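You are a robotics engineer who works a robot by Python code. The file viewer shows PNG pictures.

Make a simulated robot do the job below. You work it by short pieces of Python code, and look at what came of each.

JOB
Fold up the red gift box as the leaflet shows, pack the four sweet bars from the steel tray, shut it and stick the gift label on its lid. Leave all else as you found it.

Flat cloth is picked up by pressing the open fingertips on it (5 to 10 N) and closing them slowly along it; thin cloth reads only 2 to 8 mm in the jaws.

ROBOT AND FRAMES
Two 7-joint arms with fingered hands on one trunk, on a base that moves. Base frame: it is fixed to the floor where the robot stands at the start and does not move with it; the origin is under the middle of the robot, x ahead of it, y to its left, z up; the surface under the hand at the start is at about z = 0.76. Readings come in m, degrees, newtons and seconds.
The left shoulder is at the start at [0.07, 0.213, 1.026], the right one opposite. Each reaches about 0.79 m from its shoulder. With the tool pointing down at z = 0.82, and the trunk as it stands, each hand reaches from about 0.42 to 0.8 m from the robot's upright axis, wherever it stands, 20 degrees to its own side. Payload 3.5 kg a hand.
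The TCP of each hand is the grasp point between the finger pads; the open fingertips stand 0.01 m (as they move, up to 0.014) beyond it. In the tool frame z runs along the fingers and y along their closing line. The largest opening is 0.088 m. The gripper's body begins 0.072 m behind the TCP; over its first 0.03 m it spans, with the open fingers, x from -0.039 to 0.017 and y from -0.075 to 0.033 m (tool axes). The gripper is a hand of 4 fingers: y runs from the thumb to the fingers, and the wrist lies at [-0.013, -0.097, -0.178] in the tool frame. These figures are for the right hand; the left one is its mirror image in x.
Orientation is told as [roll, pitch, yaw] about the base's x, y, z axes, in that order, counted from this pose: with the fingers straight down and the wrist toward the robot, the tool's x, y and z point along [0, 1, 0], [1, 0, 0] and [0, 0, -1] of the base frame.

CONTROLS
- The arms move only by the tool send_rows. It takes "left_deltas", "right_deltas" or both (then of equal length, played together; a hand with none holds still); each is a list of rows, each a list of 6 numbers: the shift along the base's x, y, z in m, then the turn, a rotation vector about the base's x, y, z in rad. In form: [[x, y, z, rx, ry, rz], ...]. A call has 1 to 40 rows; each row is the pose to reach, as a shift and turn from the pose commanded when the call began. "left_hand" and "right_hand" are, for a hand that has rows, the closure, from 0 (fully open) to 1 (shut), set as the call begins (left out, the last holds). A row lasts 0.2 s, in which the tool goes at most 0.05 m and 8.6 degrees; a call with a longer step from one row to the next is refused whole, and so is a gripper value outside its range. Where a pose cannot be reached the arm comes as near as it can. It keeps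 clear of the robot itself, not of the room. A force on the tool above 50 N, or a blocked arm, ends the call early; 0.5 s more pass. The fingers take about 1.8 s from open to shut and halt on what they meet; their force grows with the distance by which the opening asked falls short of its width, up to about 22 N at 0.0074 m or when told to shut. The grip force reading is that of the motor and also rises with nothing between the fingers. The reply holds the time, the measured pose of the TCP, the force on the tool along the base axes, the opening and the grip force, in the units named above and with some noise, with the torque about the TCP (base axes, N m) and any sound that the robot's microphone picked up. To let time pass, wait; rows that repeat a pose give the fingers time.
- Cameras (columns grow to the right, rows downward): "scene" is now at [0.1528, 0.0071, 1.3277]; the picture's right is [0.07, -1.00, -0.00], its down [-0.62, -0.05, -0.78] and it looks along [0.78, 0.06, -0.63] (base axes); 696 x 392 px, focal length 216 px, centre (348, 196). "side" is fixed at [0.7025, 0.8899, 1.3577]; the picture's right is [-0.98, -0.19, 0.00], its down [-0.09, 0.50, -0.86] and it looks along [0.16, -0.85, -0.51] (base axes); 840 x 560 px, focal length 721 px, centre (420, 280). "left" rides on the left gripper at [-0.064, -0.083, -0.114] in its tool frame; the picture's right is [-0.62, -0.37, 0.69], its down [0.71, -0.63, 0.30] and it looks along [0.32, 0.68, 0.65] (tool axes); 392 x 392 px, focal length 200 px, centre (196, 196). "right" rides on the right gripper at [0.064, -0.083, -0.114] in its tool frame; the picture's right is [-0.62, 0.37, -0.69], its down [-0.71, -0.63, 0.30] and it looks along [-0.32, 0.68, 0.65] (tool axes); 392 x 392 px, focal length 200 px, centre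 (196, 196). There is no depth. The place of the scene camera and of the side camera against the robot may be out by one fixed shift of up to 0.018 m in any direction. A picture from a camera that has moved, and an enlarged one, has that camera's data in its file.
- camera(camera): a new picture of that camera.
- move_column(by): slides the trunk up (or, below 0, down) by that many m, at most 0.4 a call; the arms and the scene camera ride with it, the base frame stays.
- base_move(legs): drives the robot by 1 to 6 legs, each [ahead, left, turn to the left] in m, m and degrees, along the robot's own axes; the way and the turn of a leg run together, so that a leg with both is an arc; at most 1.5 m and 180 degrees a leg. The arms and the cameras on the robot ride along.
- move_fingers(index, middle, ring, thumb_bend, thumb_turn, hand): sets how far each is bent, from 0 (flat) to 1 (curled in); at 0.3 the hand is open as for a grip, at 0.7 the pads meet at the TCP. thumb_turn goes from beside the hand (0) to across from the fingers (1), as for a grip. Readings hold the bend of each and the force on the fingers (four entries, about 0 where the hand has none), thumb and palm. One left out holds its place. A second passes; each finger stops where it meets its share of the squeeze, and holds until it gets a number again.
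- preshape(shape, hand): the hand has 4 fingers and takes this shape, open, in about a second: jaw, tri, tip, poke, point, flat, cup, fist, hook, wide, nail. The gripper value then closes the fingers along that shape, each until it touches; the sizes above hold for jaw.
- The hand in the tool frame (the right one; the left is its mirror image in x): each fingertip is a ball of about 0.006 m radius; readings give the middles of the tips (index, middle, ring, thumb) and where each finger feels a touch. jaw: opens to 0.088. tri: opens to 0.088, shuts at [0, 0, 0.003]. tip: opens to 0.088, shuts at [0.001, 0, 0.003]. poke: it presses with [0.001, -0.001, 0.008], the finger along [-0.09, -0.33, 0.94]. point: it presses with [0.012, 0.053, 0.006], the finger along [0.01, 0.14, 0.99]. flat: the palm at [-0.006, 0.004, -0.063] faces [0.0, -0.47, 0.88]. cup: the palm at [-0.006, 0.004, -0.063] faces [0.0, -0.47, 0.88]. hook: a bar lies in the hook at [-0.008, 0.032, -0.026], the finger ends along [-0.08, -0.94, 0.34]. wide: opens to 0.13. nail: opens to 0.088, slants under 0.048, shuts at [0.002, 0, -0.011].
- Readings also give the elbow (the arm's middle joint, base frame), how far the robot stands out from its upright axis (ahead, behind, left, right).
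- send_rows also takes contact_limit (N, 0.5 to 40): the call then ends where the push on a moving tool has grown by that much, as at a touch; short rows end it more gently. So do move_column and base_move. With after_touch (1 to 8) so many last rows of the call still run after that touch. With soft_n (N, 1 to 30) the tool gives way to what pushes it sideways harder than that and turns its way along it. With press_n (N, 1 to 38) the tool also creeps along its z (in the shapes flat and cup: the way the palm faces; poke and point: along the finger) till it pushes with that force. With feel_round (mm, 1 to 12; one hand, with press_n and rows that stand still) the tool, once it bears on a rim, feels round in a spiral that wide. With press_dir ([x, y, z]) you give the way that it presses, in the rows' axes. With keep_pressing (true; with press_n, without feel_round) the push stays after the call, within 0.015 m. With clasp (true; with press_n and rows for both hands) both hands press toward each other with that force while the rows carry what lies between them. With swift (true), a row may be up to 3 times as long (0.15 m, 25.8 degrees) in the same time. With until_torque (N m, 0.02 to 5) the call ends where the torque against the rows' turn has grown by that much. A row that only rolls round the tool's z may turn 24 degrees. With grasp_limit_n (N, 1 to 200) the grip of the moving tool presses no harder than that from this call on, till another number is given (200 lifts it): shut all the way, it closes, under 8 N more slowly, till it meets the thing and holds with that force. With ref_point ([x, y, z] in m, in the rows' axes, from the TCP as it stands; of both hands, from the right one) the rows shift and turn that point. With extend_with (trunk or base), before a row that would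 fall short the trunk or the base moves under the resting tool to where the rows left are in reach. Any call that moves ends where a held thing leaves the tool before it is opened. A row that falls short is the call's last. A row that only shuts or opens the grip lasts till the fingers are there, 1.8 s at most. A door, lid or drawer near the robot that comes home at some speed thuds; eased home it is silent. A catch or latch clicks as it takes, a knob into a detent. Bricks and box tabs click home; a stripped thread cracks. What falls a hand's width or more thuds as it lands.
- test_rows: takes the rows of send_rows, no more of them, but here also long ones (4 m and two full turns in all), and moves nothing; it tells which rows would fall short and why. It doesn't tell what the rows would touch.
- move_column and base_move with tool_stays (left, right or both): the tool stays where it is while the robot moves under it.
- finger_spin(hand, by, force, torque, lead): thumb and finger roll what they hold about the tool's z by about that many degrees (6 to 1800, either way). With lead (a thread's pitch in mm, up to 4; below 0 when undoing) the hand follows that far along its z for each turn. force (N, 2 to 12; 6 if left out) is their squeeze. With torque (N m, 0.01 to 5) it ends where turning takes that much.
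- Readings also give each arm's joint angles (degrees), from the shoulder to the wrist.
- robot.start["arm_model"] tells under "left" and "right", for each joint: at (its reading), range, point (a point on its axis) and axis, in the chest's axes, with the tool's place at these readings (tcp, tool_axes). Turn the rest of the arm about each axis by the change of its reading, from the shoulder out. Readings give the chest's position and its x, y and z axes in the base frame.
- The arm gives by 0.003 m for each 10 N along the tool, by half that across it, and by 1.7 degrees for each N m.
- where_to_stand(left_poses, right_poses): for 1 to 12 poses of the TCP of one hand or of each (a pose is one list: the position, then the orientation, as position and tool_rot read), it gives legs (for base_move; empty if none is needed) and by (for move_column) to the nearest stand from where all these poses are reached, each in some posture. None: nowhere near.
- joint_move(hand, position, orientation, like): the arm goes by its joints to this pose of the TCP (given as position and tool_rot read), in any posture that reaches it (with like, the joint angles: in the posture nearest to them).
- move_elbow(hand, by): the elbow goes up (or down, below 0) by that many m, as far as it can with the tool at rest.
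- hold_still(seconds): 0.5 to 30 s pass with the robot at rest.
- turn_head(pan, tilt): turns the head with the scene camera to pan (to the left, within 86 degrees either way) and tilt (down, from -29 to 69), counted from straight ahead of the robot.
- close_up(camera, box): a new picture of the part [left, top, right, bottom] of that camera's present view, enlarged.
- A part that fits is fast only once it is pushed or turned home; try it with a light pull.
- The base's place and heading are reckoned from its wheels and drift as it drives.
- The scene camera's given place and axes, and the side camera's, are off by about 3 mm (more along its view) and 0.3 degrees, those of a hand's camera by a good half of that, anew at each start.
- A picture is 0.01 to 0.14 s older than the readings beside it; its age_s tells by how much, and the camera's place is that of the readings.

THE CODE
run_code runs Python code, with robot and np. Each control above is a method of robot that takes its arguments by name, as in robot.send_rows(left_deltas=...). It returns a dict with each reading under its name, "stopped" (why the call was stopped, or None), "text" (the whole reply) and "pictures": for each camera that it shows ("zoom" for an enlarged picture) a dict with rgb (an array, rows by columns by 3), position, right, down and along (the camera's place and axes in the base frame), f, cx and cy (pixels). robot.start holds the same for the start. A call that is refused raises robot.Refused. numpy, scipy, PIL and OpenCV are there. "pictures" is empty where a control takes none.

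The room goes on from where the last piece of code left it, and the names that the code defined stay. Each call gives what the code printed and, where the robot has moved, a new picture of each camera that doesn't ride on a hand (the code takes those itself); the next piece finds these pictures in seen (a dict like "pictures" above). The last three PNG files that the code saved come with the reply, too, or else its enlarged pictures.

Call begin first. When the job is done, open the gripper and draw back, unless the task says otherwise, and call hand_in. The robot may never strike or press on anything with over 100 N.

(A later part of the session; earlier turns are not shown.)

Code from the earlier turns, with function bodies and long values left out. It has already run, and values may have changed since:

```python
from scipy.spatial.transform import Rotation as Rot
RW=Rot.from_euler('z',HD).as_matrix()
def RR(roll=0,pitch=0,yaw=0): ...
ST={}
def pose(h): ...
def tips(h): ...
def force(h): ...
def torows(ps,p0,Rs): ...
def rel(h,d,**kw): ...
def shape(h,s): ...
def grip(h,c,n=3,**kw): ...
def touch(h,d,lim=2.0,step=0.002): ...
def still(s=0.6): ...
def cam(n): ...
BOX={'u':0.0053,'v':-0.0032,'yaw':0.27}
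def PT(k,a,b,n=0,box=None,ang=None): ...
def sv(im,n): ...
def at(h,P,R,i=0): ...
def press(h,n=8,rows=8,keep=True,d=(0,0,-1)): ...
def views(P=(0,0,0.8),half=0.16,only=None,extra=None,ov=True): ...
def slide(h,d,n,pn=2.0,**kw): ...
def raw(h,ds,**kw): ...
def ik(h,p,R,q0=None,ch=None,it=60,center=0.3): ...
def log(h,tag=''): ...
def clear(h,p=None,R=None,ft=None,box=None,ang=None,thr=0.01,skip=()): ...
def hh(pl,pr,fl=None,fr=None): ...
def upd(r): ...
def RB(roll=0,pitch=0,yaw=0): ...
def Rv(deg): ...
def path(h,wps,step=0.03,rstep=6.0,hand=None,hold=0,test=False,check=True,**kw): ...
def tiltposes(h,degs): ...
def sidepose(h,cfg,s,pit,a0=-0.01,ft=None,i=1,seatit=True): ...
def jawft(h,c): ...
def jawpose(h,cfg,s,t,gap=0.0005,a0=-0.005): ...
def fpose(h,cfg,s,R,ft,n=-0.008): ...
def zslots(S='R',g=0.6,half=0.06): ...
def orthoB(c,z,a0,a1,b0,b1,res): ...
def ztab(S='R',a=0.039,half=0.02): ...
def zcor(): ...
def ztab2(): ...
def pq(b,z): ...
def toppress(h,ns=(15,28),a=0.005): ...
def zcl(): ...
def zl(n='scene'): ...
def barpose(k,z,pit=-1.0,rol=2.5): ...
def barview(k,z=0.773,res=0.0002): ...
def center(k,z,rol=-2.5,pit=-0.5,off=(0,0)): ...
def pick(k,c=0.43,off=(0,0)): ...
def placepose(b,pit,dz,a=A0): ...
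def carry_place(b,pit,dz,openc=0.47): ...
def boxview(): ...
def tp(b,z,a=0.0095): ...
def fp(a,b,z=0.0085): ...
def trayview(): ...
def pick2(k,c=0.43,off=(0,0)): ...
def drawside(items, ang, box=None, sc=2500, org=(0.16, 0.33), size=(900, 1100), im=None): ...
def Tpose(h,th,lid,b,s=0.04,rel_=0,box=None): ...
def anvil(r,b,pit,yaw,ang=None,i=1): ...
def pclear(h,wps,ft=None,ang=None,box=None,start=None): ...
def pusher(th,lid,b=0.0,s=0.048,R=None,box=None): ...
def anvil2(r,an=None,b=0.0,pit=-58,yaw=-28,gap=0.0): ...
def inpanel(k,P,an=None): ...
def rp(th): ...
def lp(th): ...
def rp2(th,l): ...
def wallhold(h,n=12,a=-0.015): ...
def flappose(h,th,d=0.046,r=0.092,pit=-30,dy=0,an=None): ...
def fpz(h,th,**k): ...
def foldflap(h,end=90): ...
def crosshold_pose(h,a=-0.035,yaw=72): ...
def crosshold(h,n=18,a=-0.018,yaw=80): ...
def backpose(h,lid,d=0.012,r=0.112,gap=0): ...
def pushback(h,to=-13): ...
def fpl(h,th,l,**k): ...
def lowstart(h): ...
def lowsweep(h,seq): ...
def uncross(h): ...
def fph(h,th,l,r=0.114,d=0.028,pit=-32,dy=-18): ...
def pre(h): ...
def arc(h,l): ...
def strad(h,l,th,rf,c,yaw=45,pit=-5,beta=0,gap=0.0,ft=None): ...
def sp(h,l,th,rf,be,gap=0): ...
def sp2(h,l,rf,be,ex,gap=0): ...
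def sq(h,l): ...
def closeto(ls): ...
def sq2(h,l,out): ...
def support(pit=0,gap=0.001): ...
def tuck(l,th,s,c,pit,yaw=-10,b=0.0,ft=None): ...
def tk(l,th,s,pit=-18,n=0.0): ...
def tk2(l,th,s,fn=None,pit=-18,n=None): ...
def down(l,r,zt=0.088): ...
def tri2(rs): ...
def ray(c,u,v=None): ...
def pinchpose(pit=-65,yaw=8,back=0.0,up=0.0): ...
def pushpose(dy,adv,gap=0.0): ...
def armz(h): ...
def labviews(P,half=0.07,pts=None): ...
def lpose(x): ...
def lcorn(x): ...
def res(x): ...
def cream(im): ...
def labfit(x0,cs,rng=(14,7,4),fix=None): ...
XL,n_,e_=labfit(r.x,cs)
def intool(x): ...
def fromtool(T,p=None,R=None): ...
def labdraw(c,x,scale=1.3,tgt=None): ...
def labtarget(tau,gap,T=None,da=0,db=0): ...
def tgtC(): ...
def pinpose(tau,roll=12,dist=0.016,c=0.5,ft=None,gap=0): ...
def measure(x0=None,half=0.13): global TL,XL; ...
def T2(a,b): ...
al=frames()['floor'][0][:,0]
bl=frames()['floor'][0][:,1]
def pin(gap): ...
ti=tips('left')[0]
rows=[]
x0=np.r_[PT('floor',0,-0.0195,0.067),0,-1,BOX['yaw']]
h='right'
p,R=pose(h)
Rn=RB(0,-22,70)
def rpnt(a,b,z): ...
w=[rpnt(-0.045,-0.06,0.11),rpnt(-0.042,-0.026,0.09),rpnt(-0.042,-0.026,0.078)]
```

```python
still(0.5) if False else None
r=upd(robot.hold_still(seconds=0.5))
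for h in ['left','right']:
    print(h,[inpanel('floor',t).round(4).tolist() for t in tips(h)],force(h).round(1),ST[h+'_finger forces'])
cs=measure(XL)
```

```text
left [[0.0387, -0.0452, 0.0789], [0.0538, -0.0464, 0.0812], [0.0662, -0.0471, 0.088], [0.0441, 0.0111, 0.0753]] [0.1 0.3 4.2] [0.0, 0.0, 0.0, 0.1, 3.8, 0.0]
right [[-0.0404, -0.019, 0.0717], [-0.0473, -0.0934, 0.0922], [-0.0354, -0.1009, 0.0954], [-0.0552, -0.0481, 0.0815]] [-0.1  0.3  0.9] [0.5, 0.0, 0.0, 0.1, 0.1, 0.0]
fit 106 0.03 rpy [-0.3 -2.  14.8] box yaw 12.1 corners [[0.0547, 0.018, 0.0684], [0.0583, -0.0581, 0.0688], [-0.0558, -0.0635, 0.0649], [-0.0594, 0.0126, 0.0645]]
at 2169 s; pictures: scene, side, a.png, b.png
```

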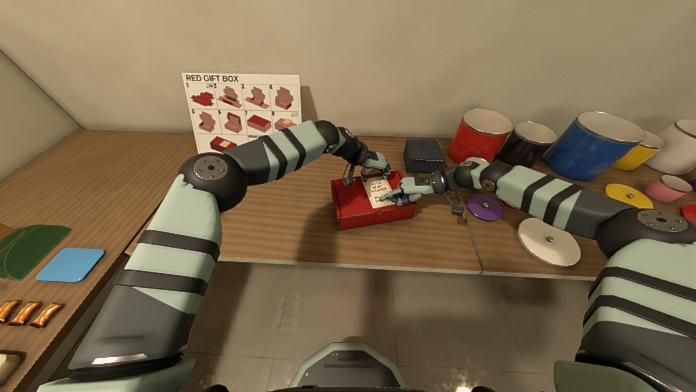

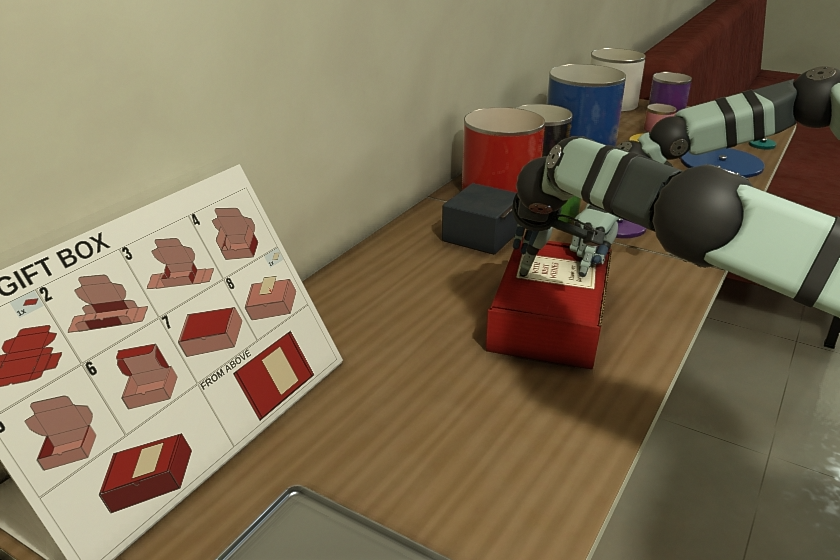

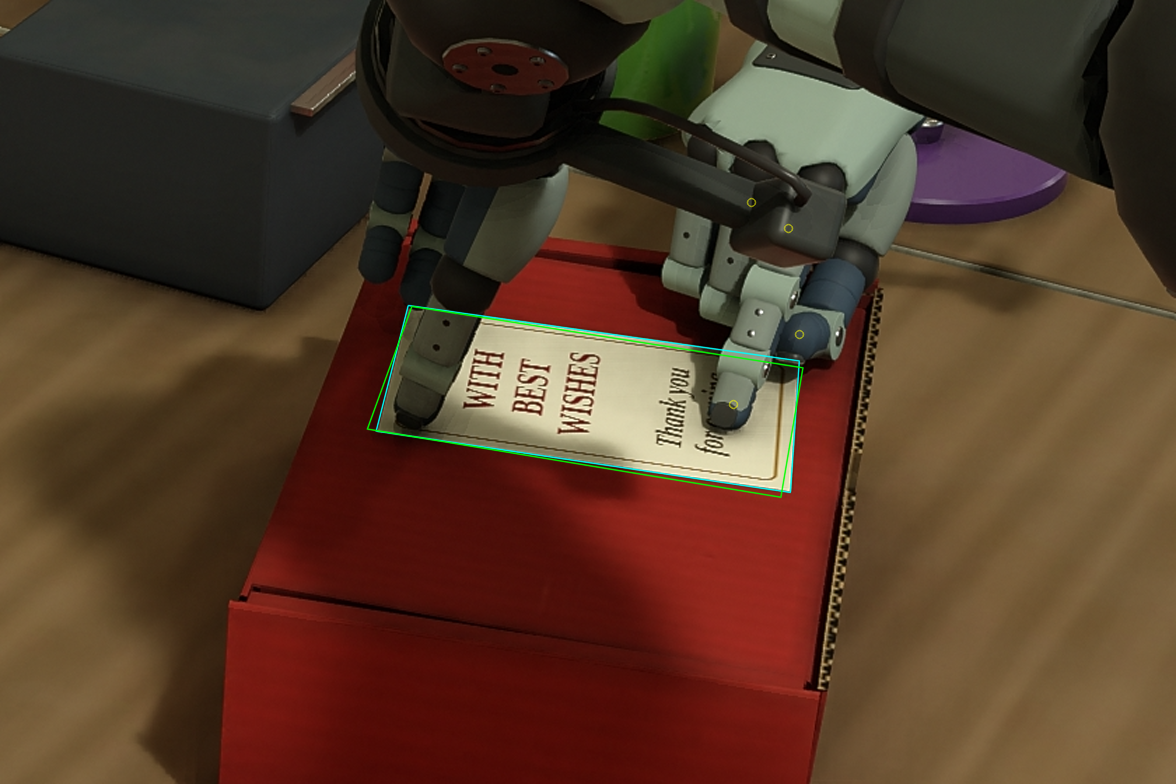

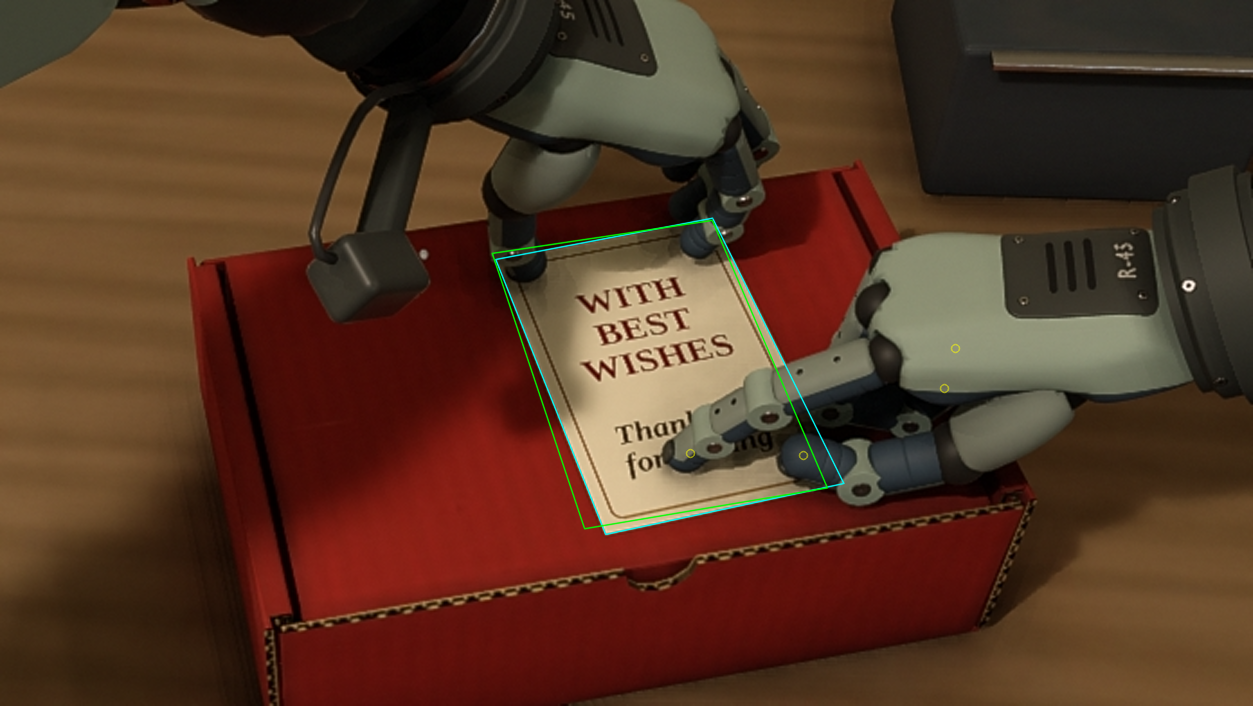

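```python
def ztop(a): return 0.0665+a*0.0345
def rti(i=0): return inpanel('floor',tips('right')[i]).round(4).tolist()
def dab(a,b,n=6,rows=8):
    p=rti()
    raw('right',[(0,0,0.004),(0,0,0.008)])
    path('right',[rpnt(a,b,ztop(a)+0.006+0.006)],step=0.015)
    touch('right',(0,0,-0.009),lim=1.5,step=0.003)
    r=press('right',n,rows,keep=False)
    print((a,b),'tip',rti(),'thumb z',rti(3)[2],'F',force('right').round(1),ST['right_finger forces'],'L',force('left').round(1),r['stopped'])
    if 'sound' in r['text'].lower() or 'heard' in r['text'].lower(): print(r['text'][-400:])
r=press('right',6,10,keep=False); print(r['text'][-900:]); print(rti(),rti(3)); log('right')
dab(-0.051,0.005)
dab(-0.049,-0.054)
cs=measure(XL)
```

```text
right_mean force: [-0.89, -0.35, 4.98]
right_wrist_torque: [0.28, -0.09, 0.0]
right_gripper_width: 0.0803
right_grasp_force: 0.1
right_shape: point
right_bend: [0.29, 1.0, 1.0, 0.98, 0.87]
right_finger forces: [5.5, 0.0, 0.0, 0.0, 0.4, 0.1]
right_fingertips: [[0.0115, 0.053, 0.0], [-0.0074, -0.0061, -0.0482], [-0.0212, -0.0077, -0.0523], [0.0154, 0.0267, -0.0231]]
right_touch: [[0.0123, 0.0526, 0.0036], -, -, [0.0141, 0.0035, -0.0156]]
right_joint angles: [98.1, 47.9, 62.6, 81.6, 14.3, -45.3, -110.5]
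right_elbow: [0.2999, -0.2995, 1.0535]
right joints allow a turn about the tool's z of: [320.0, -150.0]
trunk travel left (down, up): [-0.598, 0.242]
robot x, y, heading: [0.1479, 0.1822, -17.5]
stands out: [0.659, 0.265, 0.279, 0.489]
chest position: [0.1535, 0.1801, 1.0345]
chest axes: [[0.9542, -0.2991, -0.0026], [0.2991, 0.9542, 0.001], [0.0022, -0.0017, 1.0]]
head pan, tilt: [0.1, 50.0]
[-0.0399, -0.0177, 0.0691] [-0.0548, -0.0476, 0.0801]
 F [-0.4  0.5  7.4] ff [5.5, 0.0, 0.0, 0.0, 0.4, 0.1] hold [0.  0.2 4.5]
(-0.051, 0.005) tip [-0.0497, 0.011, 0.0692] thumb z 0.0792 F [ 0.9 -1.1  6.2] [5.2, 0.1, 0.0, 0.0, 1.4, 0.1] L [0.5 0.1 5. ] None
stopped: stopped in row 3 (right hand): the force on the tool changed by as much as was asked; the 
(-0.049, -0.054) tip [-0.0486, -0.0493, 0.0675] thumb z 0.0786 F [0.1 0.  6.6] [5.4, 0.0, 0.0, 0.1, 1.6, 0.1] L [ 0.7 -1.2  4.2] None
fit 119 0.13 rpy [-0.3 -2.1 14.8] box yaw 12.1 corners [[0.0547, 0.0179, 0.0684], [0.0583, -0.0582, 0.0689], [-0.0558, -0.0637, 0.0646], [-0.0594, 0.0125, 0.0642]]
at 2182 s; pictures: scene, side, a.png, b.png
```

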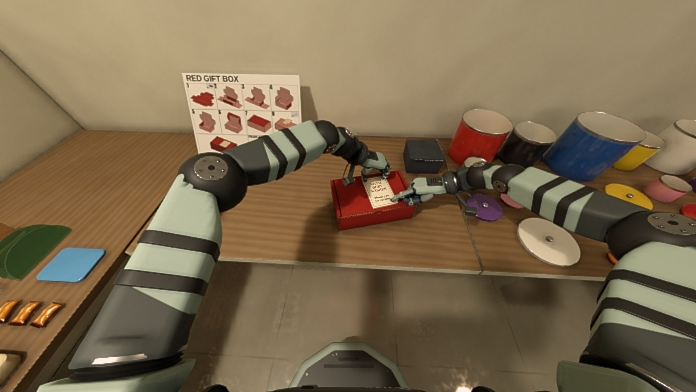

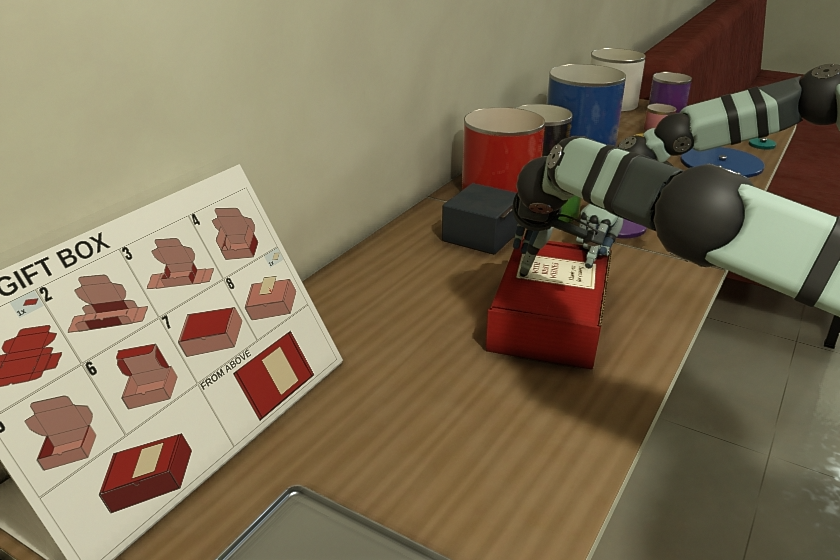

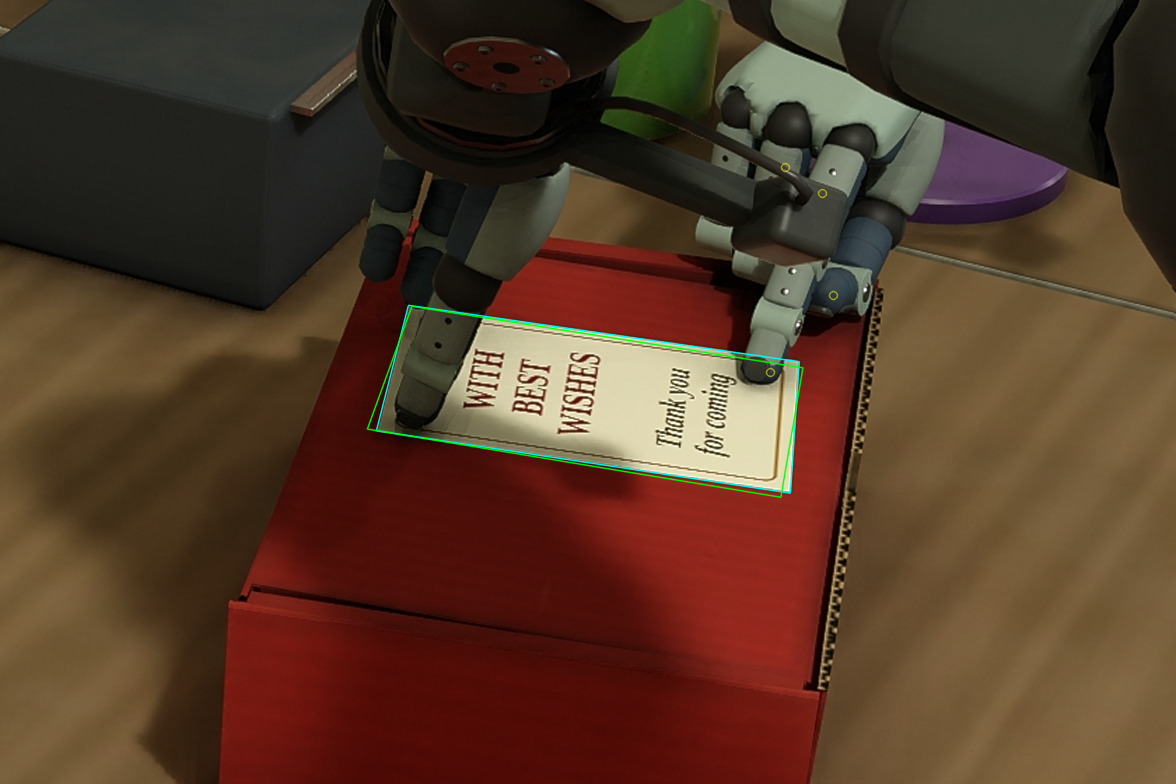

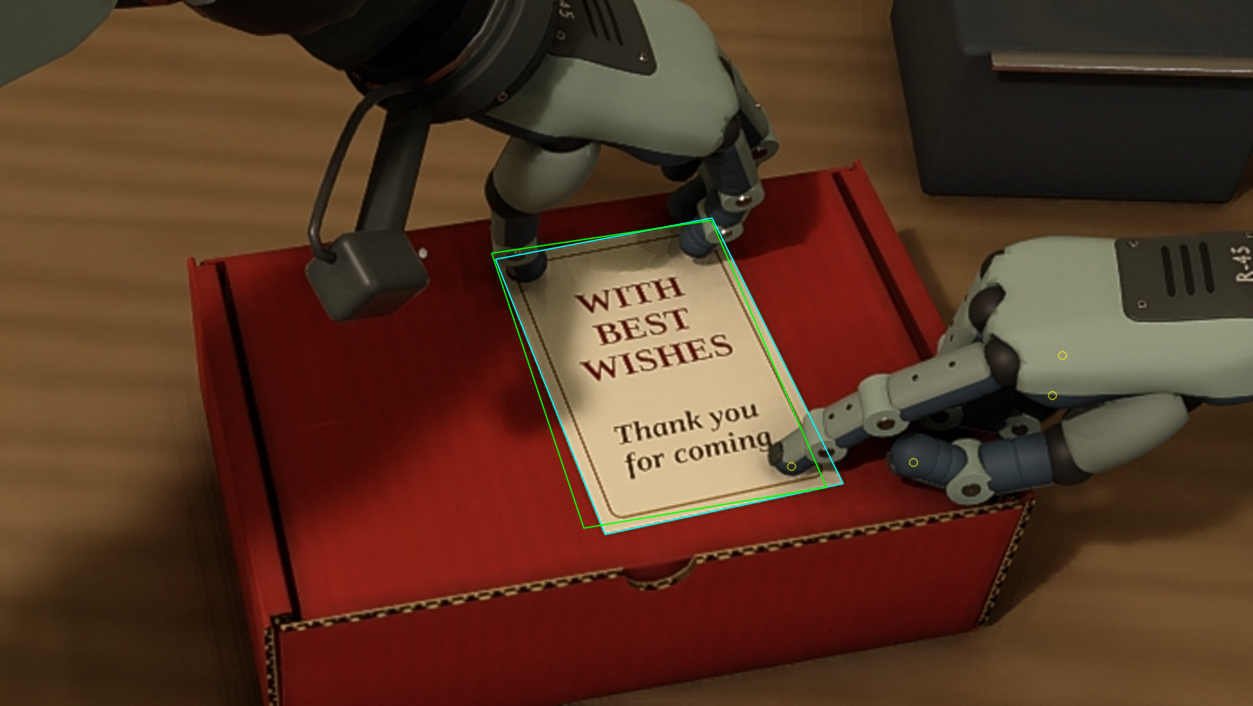

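```python
def lab(s,t):  # label coords (s along length, t across) to box a,b
    c,sn=np.cos(np.radians(2.8)),np.sin(np.radians(2.8))
    return -0.0005+c*s-sn*t, -0.0227+sn*s+c*t
def dab(a,b,n=6,rows=7):
    raw('right',[(0,0,0.005),(0,0,0.010)])
    path('right',[rpnt(a-0.001,b-0.005,ztop(a)+0.006+0.005)],step=0.02)
    rel('right',(0,0,-0.005),step=0.003)
    r=press('right',n,rows,keep=False)
    print((round(a,3),round(b,3)),'tip',rti(),'F',force('right').round(1),ST['right_finger forces'][0],ST['right_finger forces'][4],'L',force('left').round(1),r['stopped'])
ts=[-0.032,-0.016,0,0.016,0.032]
for k,s in enumerate([-0.052,-0.037,-0.022]):
    for t in (ts if k%2==0 else ts[::-1]):
        dab(*lab(s,t))
raw('right',[(0,0,0.005),(0,0,0.010),(0,0,0.02)])
cs=measure(XL)
```

```text
(np.float64(-0.051), np.float64(-0.057)) tip [-0.0503, -0.0587, 0.0703] F [0.6 0.3 7.2] 0.8 6.1 L [0.3 0.2 3.1] None
(np.float64(-0.052), np.float64(-0.041)) tip [-0.0504, -0.042, 0.0689] F [0.6 1.2 5.9] 4.6 1.6 L [-0.2 -0.7  4.2] None
(np.float64(-0.052), np.float64(-0.025)) tip [-0.0525, -0.0255, 0.0689] F [-0.2 -0.6  6. ] 3.2 1.9 L [ 0.3 -0.   4.1] None
(np.float64(-0.053), np.float64(-0.009)) tip [-0.0552, -0.0106, 0.0699] F [-1.  -1.2  6.9] 2.6 4.7 L [-0.2  0.8  3.6] None
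(np.float64(-0.054), np.float64(0.007)) tip [-0.0546, 0.0007, 0.0689] F [-0.4 -1.1  7.1] 1.5 5.3 L [0.8 0.1 5.8] None
(np.float64(-0.039), np.float64(0.007)) tip [-0.0413, 0.0039, 0.0701] F [ 0.3 -0.3  5.3] 5.6 0.6 L [-0.2 -0.3  2.9] None
(np.float64(-0.038), np.float64(-0.009)) tip [-0.0386, -0.0075, 0.0697] F [-0.8 -0.2  5.5] 4.2 1.6 L [-0.8  0.4  3.7] None
(np.float64(-0.037), np.float64(-0.025)) tip [-0.0372, -0.0243, 0.069] F [-0.1 -0.1  5.7] 3.6 1.0 L [0.  1.3 4.2] None
(np.float64(-0.037), np.float64(-0.04)) tip [-0.0347, -0.0418, 0.0701] F [-1.6 -0.8  5.4] 5.5 0.9 L [-0.5  0.2  3.4] None
(np.float64(-0.036), np.float64(-0.056)) tip [-0.0351, -0.0557, 0.0709] F [-0.1  0.1  5.7] 2.0 4.2 L [ 0.3 -0.1  2.4] None
(np.float64(-0.021), np.float64(-0.056)) tip [-0.0203, -0.0598, 0.0702] F [ 0.3 -0.7  6.3] 2.6 4.0 L [ 1.  -0.4  3.1] None
(np.float64(-0.022), np.float64(-0.04)) tip [-0.0242, -0.0408, 0.0691] F [-0.6 -1.3  5.2] 5.0 0.5 L [0.2 0.3 4.9] None
(np.float64(-0.022), np.float64(-0.024)) tip [-0.0226, -0.0259, 0.0699] F [ 0.2 -1.4  5.9] 4.3 1.6 L [ 0.2 -0.2  3.3] None
(np.float64(-0.023), np.float64(-0.008)) tip [-0.0214, -0.0071, 0.0716] F [-0.4 -1.1  5.4] 4.6 0.9 L [-0.3 -1.1  2.7] None
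(np.float64(-0.024), np.float64(0.008)) tip [-0.0285, 0.0058, 0.0688] F [-0.2 -1.5  6.8] 3.4 3.1 L [0.6 0.6 2.8] None
fit 89 0.07 rpy [-0.4 -2.  14.8] box yaw 12.1 corners [[0.0548, 0.0178, 0.0683], [0.0584, -0.0583, 0.0688], [-0.0557, -0.0638, 0.0648], [-0.0593, 0.0123, 0.0643]]
at 2247 s; pictures: scene, side, a.png, b.png
```

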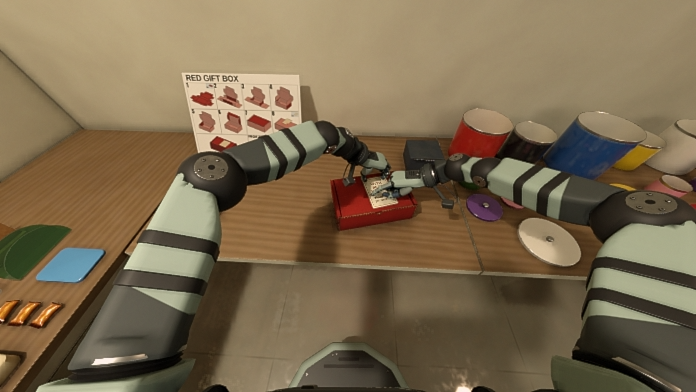

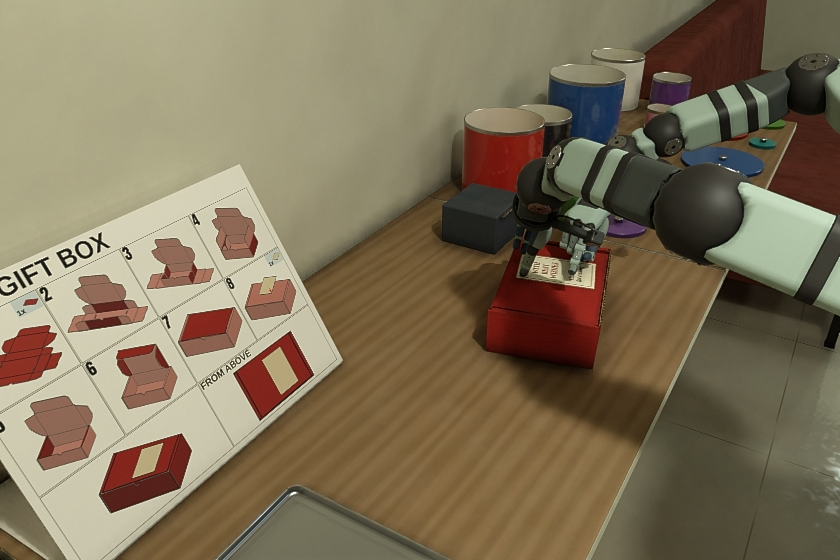

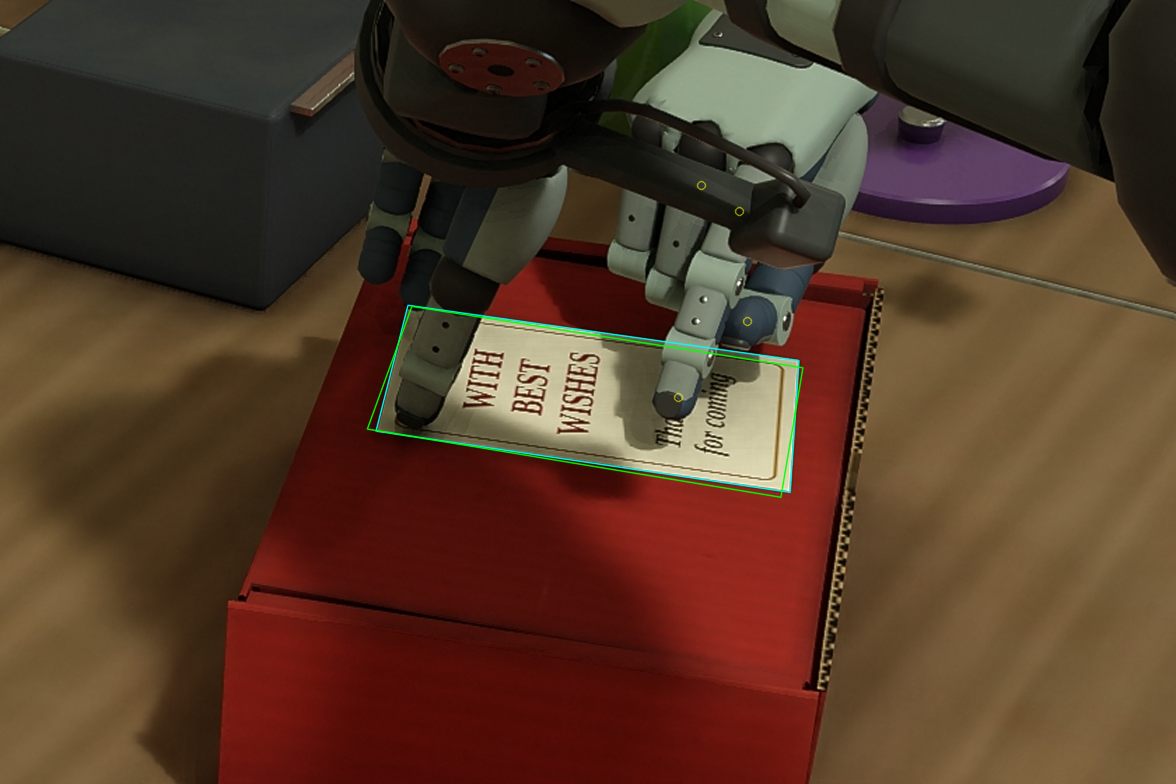

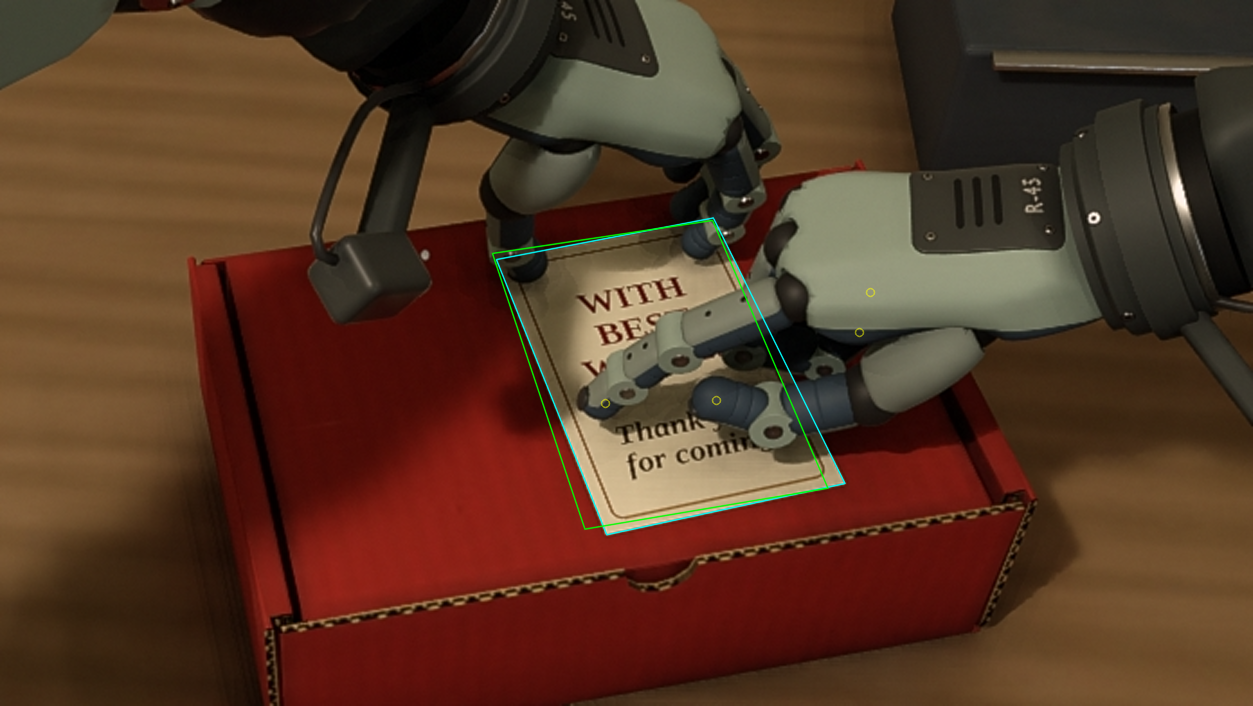

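```python
raw('right',[(0,0,0.005),(0,0,0.010)])
r=raw('left',[(0,0,0.004),(0,0,0.009),(0,0,0.018),(0,0,0.03),(0,0,0.04)])
log('left'); print(pose('left')[0].round(3))
p,R=pose('left')
wps=[(p+np.array([-0.03,0.08,0.02]),R),(np.array([-0.10,0.22,0.90]),RR(0,-15,-60))]
print(pclear('left',wps))
path('left',wps,test=True)
views(PT('floor',0,-0.02,0.07),0.13,ov=False)
```

```text
F [0.4 0.2 0. ] ff [0.0, 0.1, 0.0, 0.1, 0.0, 0.0] hold [ 0.4 -0.2  0.5]
[ 0.046 -0.078  0.883]
{}
every row is in reach
left fingertips at the last pose, as now bent (base frame): [[0.672, 0.22, 0.903], [0.685, 0.222, 0.904], [0.699, 0.225, 0.907], [0.665, 0.273, 0.889]]
at 2250 s; pictures: scene, side, a.png, b.png
```

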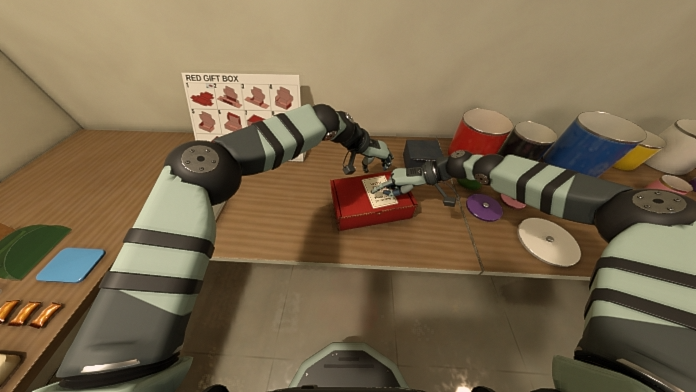

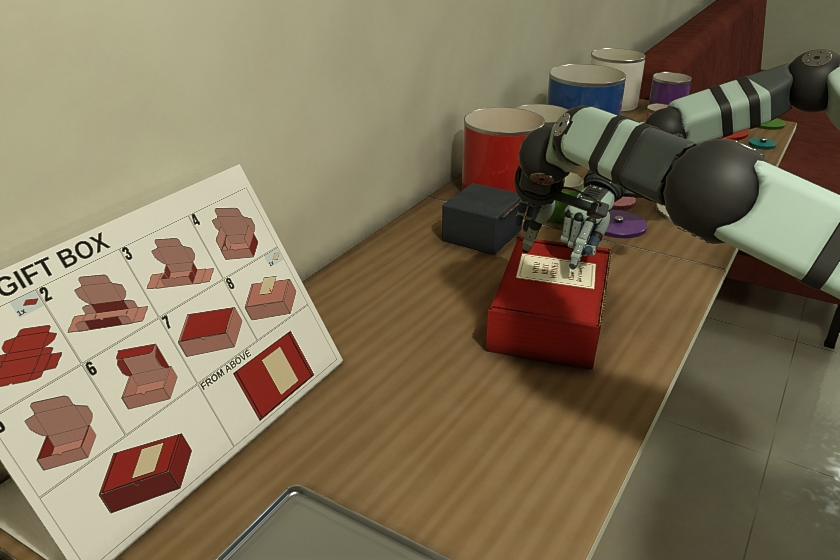

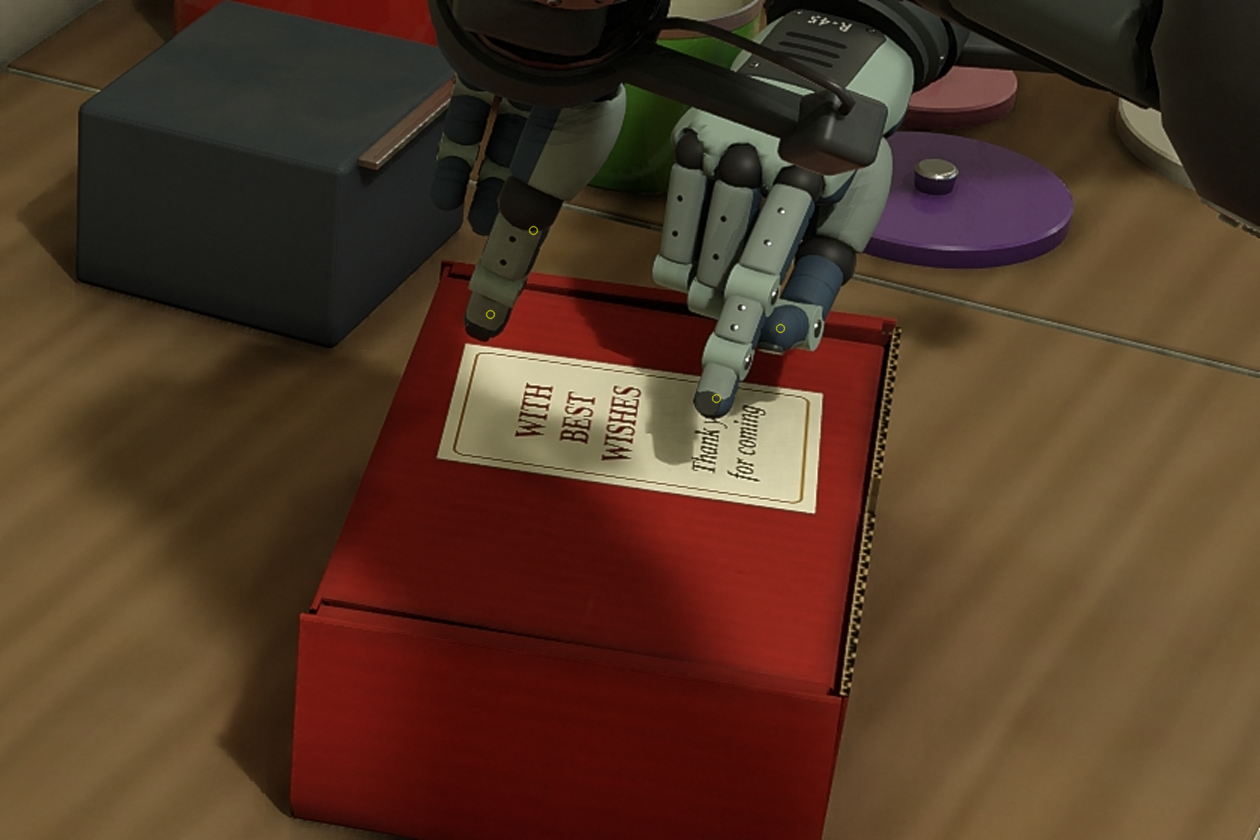

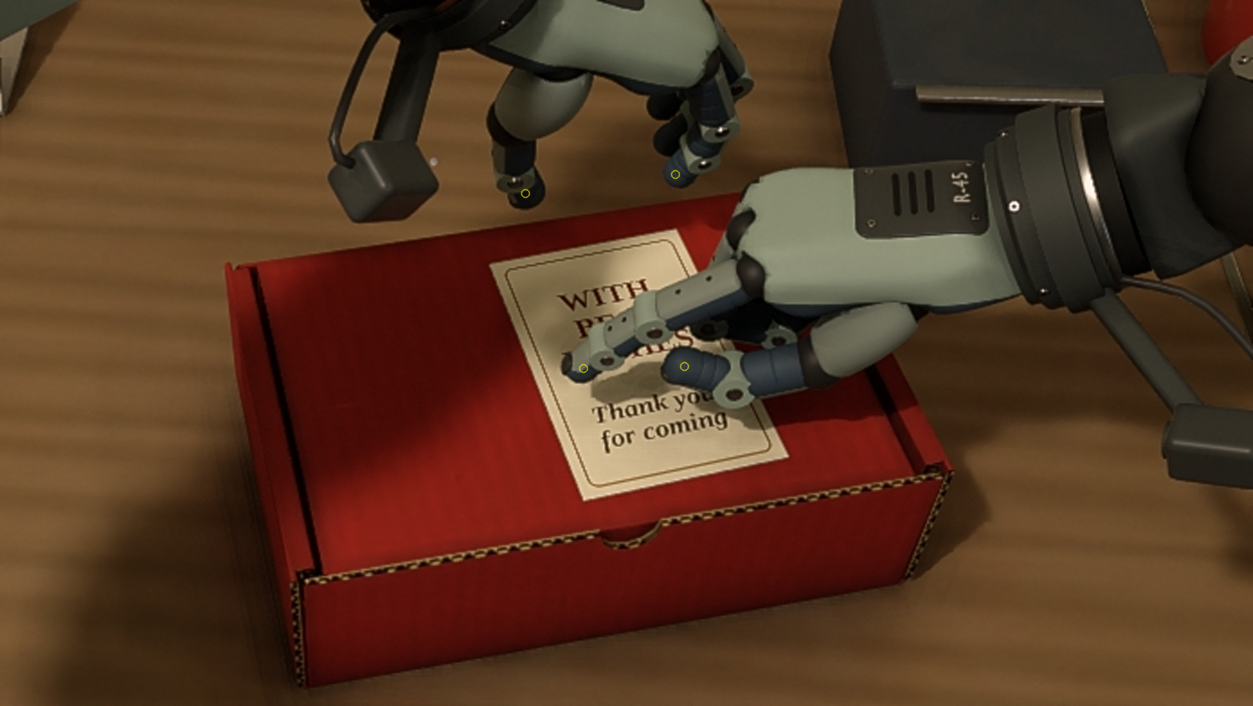

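```python
path('left',wps)
Rn=RB(0,-9,60)
w=[rpnt(0,-0.02,0.095)]
print(pclear('right',w))
path('right',w,rstep=4)
for s,t in [(0.052,-0.032),(0.052,0.032),(-0.052,0.032),(-0.052,-0.032)]:
    a,b=lab(s,t); q=rpnt(a,b,ztop(a)+0.005)
    r=robot.test_rows(right_deltas=torows([q],*pose('right'))); print(s,t,r['text'][:100].replace('\n',' '),clear('right',*q))
views(PT('floor',0,-0.02,0.07),0.2,ov=False)
```

```text
{}
0.052 -0.032 every row is in reach right fingertips at the last pose, as now bent (base frame): [[0.726, -0.115,  {'lid': ('i3', -2)}
0.052 0.032 every row is in reach right fingertips at the last pose, as now bent (base frame): [[0.729, -0.051,  {'lid': ('i3', -2)}
-0.052 0.032 every row is in reach right fingertips at the last pose, as now bent (base frame): [[0.625, -0.047,  {'F': ('t2', 8), 'lid': ('i3', -3), 'T': ('i3', 8)}
-0.052 -0.032 every row is in reach right fingertips at the last pose, as now bent (base frame): [[0.622, -0.11, 0 {'F': ('t2', 8), 'lid': ('i3', -3)}
at 2255 s; pictures: scene, side, a.png, b.png
```

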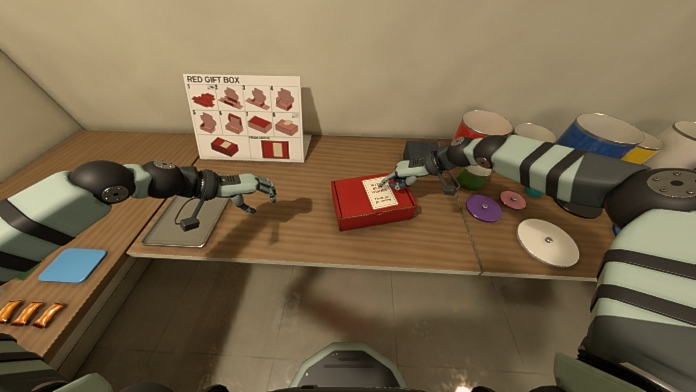

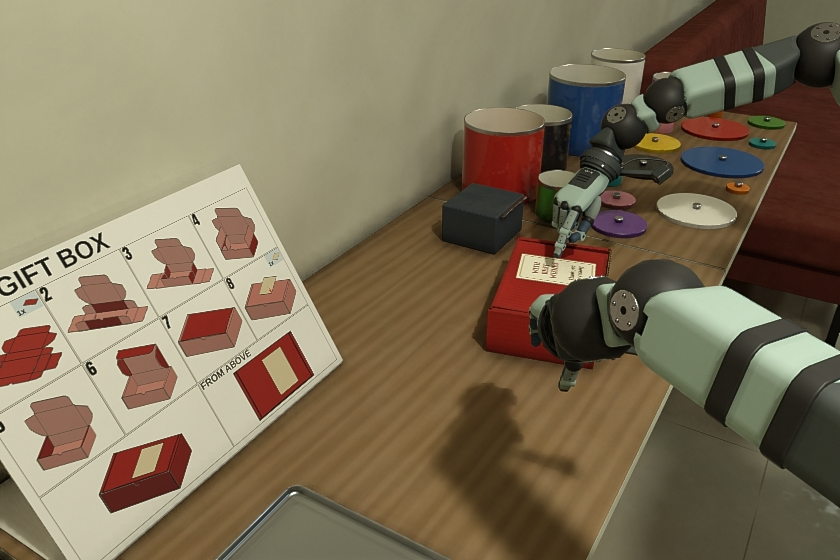

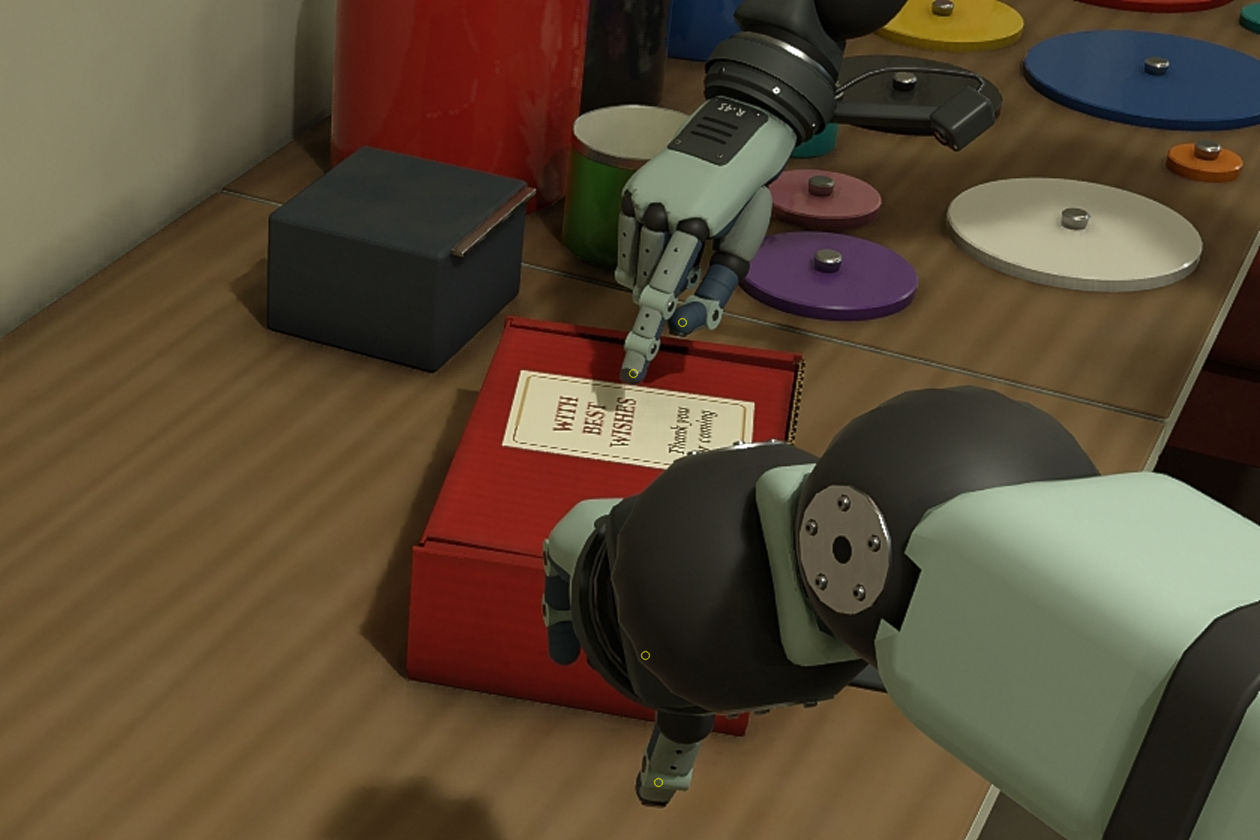

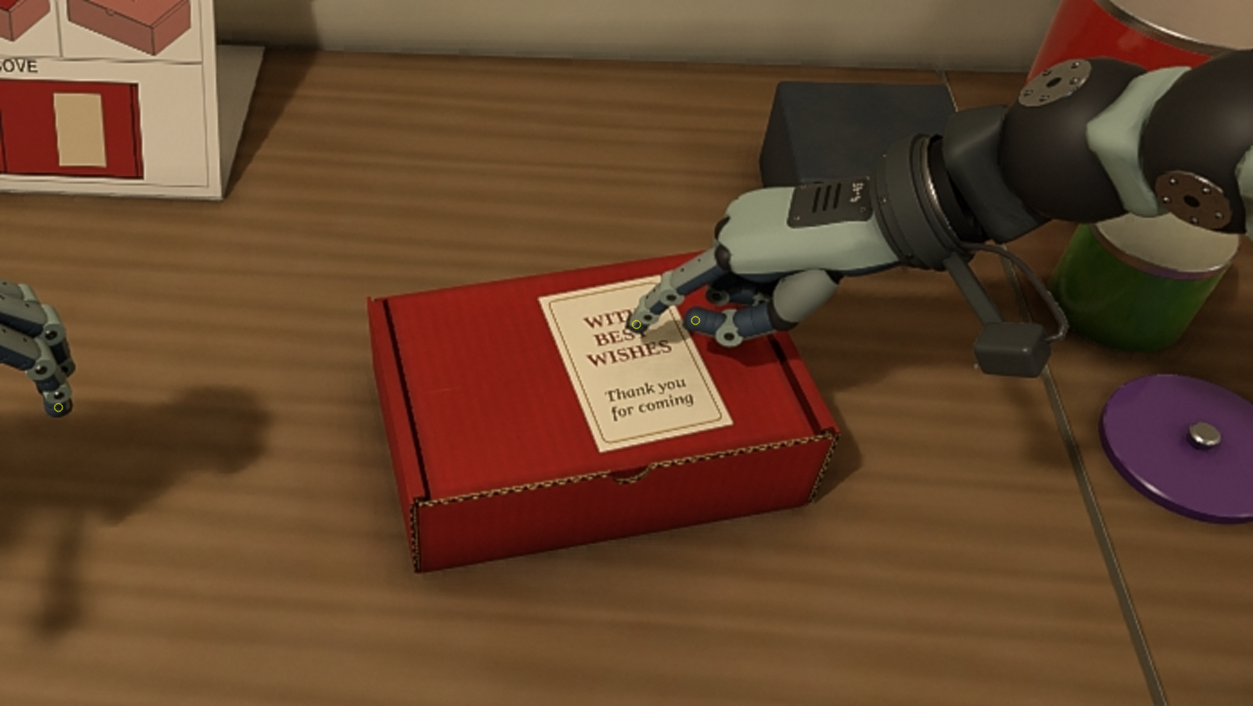

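```python
def dab(a,b,n=7,rows=8,up=True):
    if up: raw('right',[(0,0,0.005),(0,0,0.010)])
    path('right',[rpnt(a-0.0005,b-0.002,ztop(a)+0.006+0.005)],step=0.02)
    rel('right',(0,0,-0.005),step=0.003)
    r=press('right',n,rows,keep=False)
    print('%.3f %.3f'%(a,b),'tip',rti(),'F',force('right').round(1),ST['right_finger forces'][0],ST['right_finger forces'][4],r['stopped'])
dab(*lab(0,0),up=False)
for k,s in enumerate([0.008,0.023]):
    for t in (ts if k%2==0 else ts[::-1]):
        dab(*lab(s,t))
raw('right',[(0,0,0.005),(0,0,0.010),(0,0,0.02)])
cs=measure(XL)
```

```text
-0.001 -0.023 tip [-0.001, -0.0239, 0.07] F [-0.2  0.5  7.3] 6.9 0.0 None
0.009 -0.054 tip [0.0125, -0.0528, 0.0724] F [-1.5 -0.   6.5] 6.3 0.0 None
0.008 -0.038 tip [0.0087, -0.0341, 0.0714] F [-0.2 -2.1  5.5] 6.4 0.0 None
0.007 -0.022 tip [0.0084, -0.0245, 0.0699] F [-0.7 -1.   6.6] 7.2 0.1 None
0.007 -0.006 tip [0.0085, -0.005, 0.0719] F [-1.3 -2.5  7.4] 7.6 0.0 None
0.006 0.010 tip [0.0075, 0.0117, 0.0716] F [-0.5 -2.4  7.4] 7.1 0.1 None
0.021 0.010 tip [0.0201, 0.012, 0.0705] F [-2.1 -1.8  7.1] 7.4 0.1 None
0.022 -0.006 tip [0.0241, -0.0042, 0.0707] F [-1.1 -2.4  7.2] 7.9 0.0 None
0.022 -0.022 tip [0.0235, -0.0189, 0.0712] F [-1.6 -0.7  6.2] 6.8 0.1 None
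0.023 -0.038 tip [0.0239, -0.0359, 0.0711] F [-1.2 -1.   7. ] 7.0 0.0 None
0.024 -0.054 tip [0.0244, -0.0514, 0.0714] F [-0.4 -1.3  6.5] 6.7 0.1 None
fit 172 0.25 rpy [-0.3 -2.  14.9] box yaw 12.1 corners [[0.0547, 0.0181, 0.0684], [0.0584, -0.058, 0.0689], [-0.0557, -0.0636, 0.0649], [-0.0594, 0.0125, 0.0644]]
at 2303 s; pictures: scene, side, a.png, b.png
```

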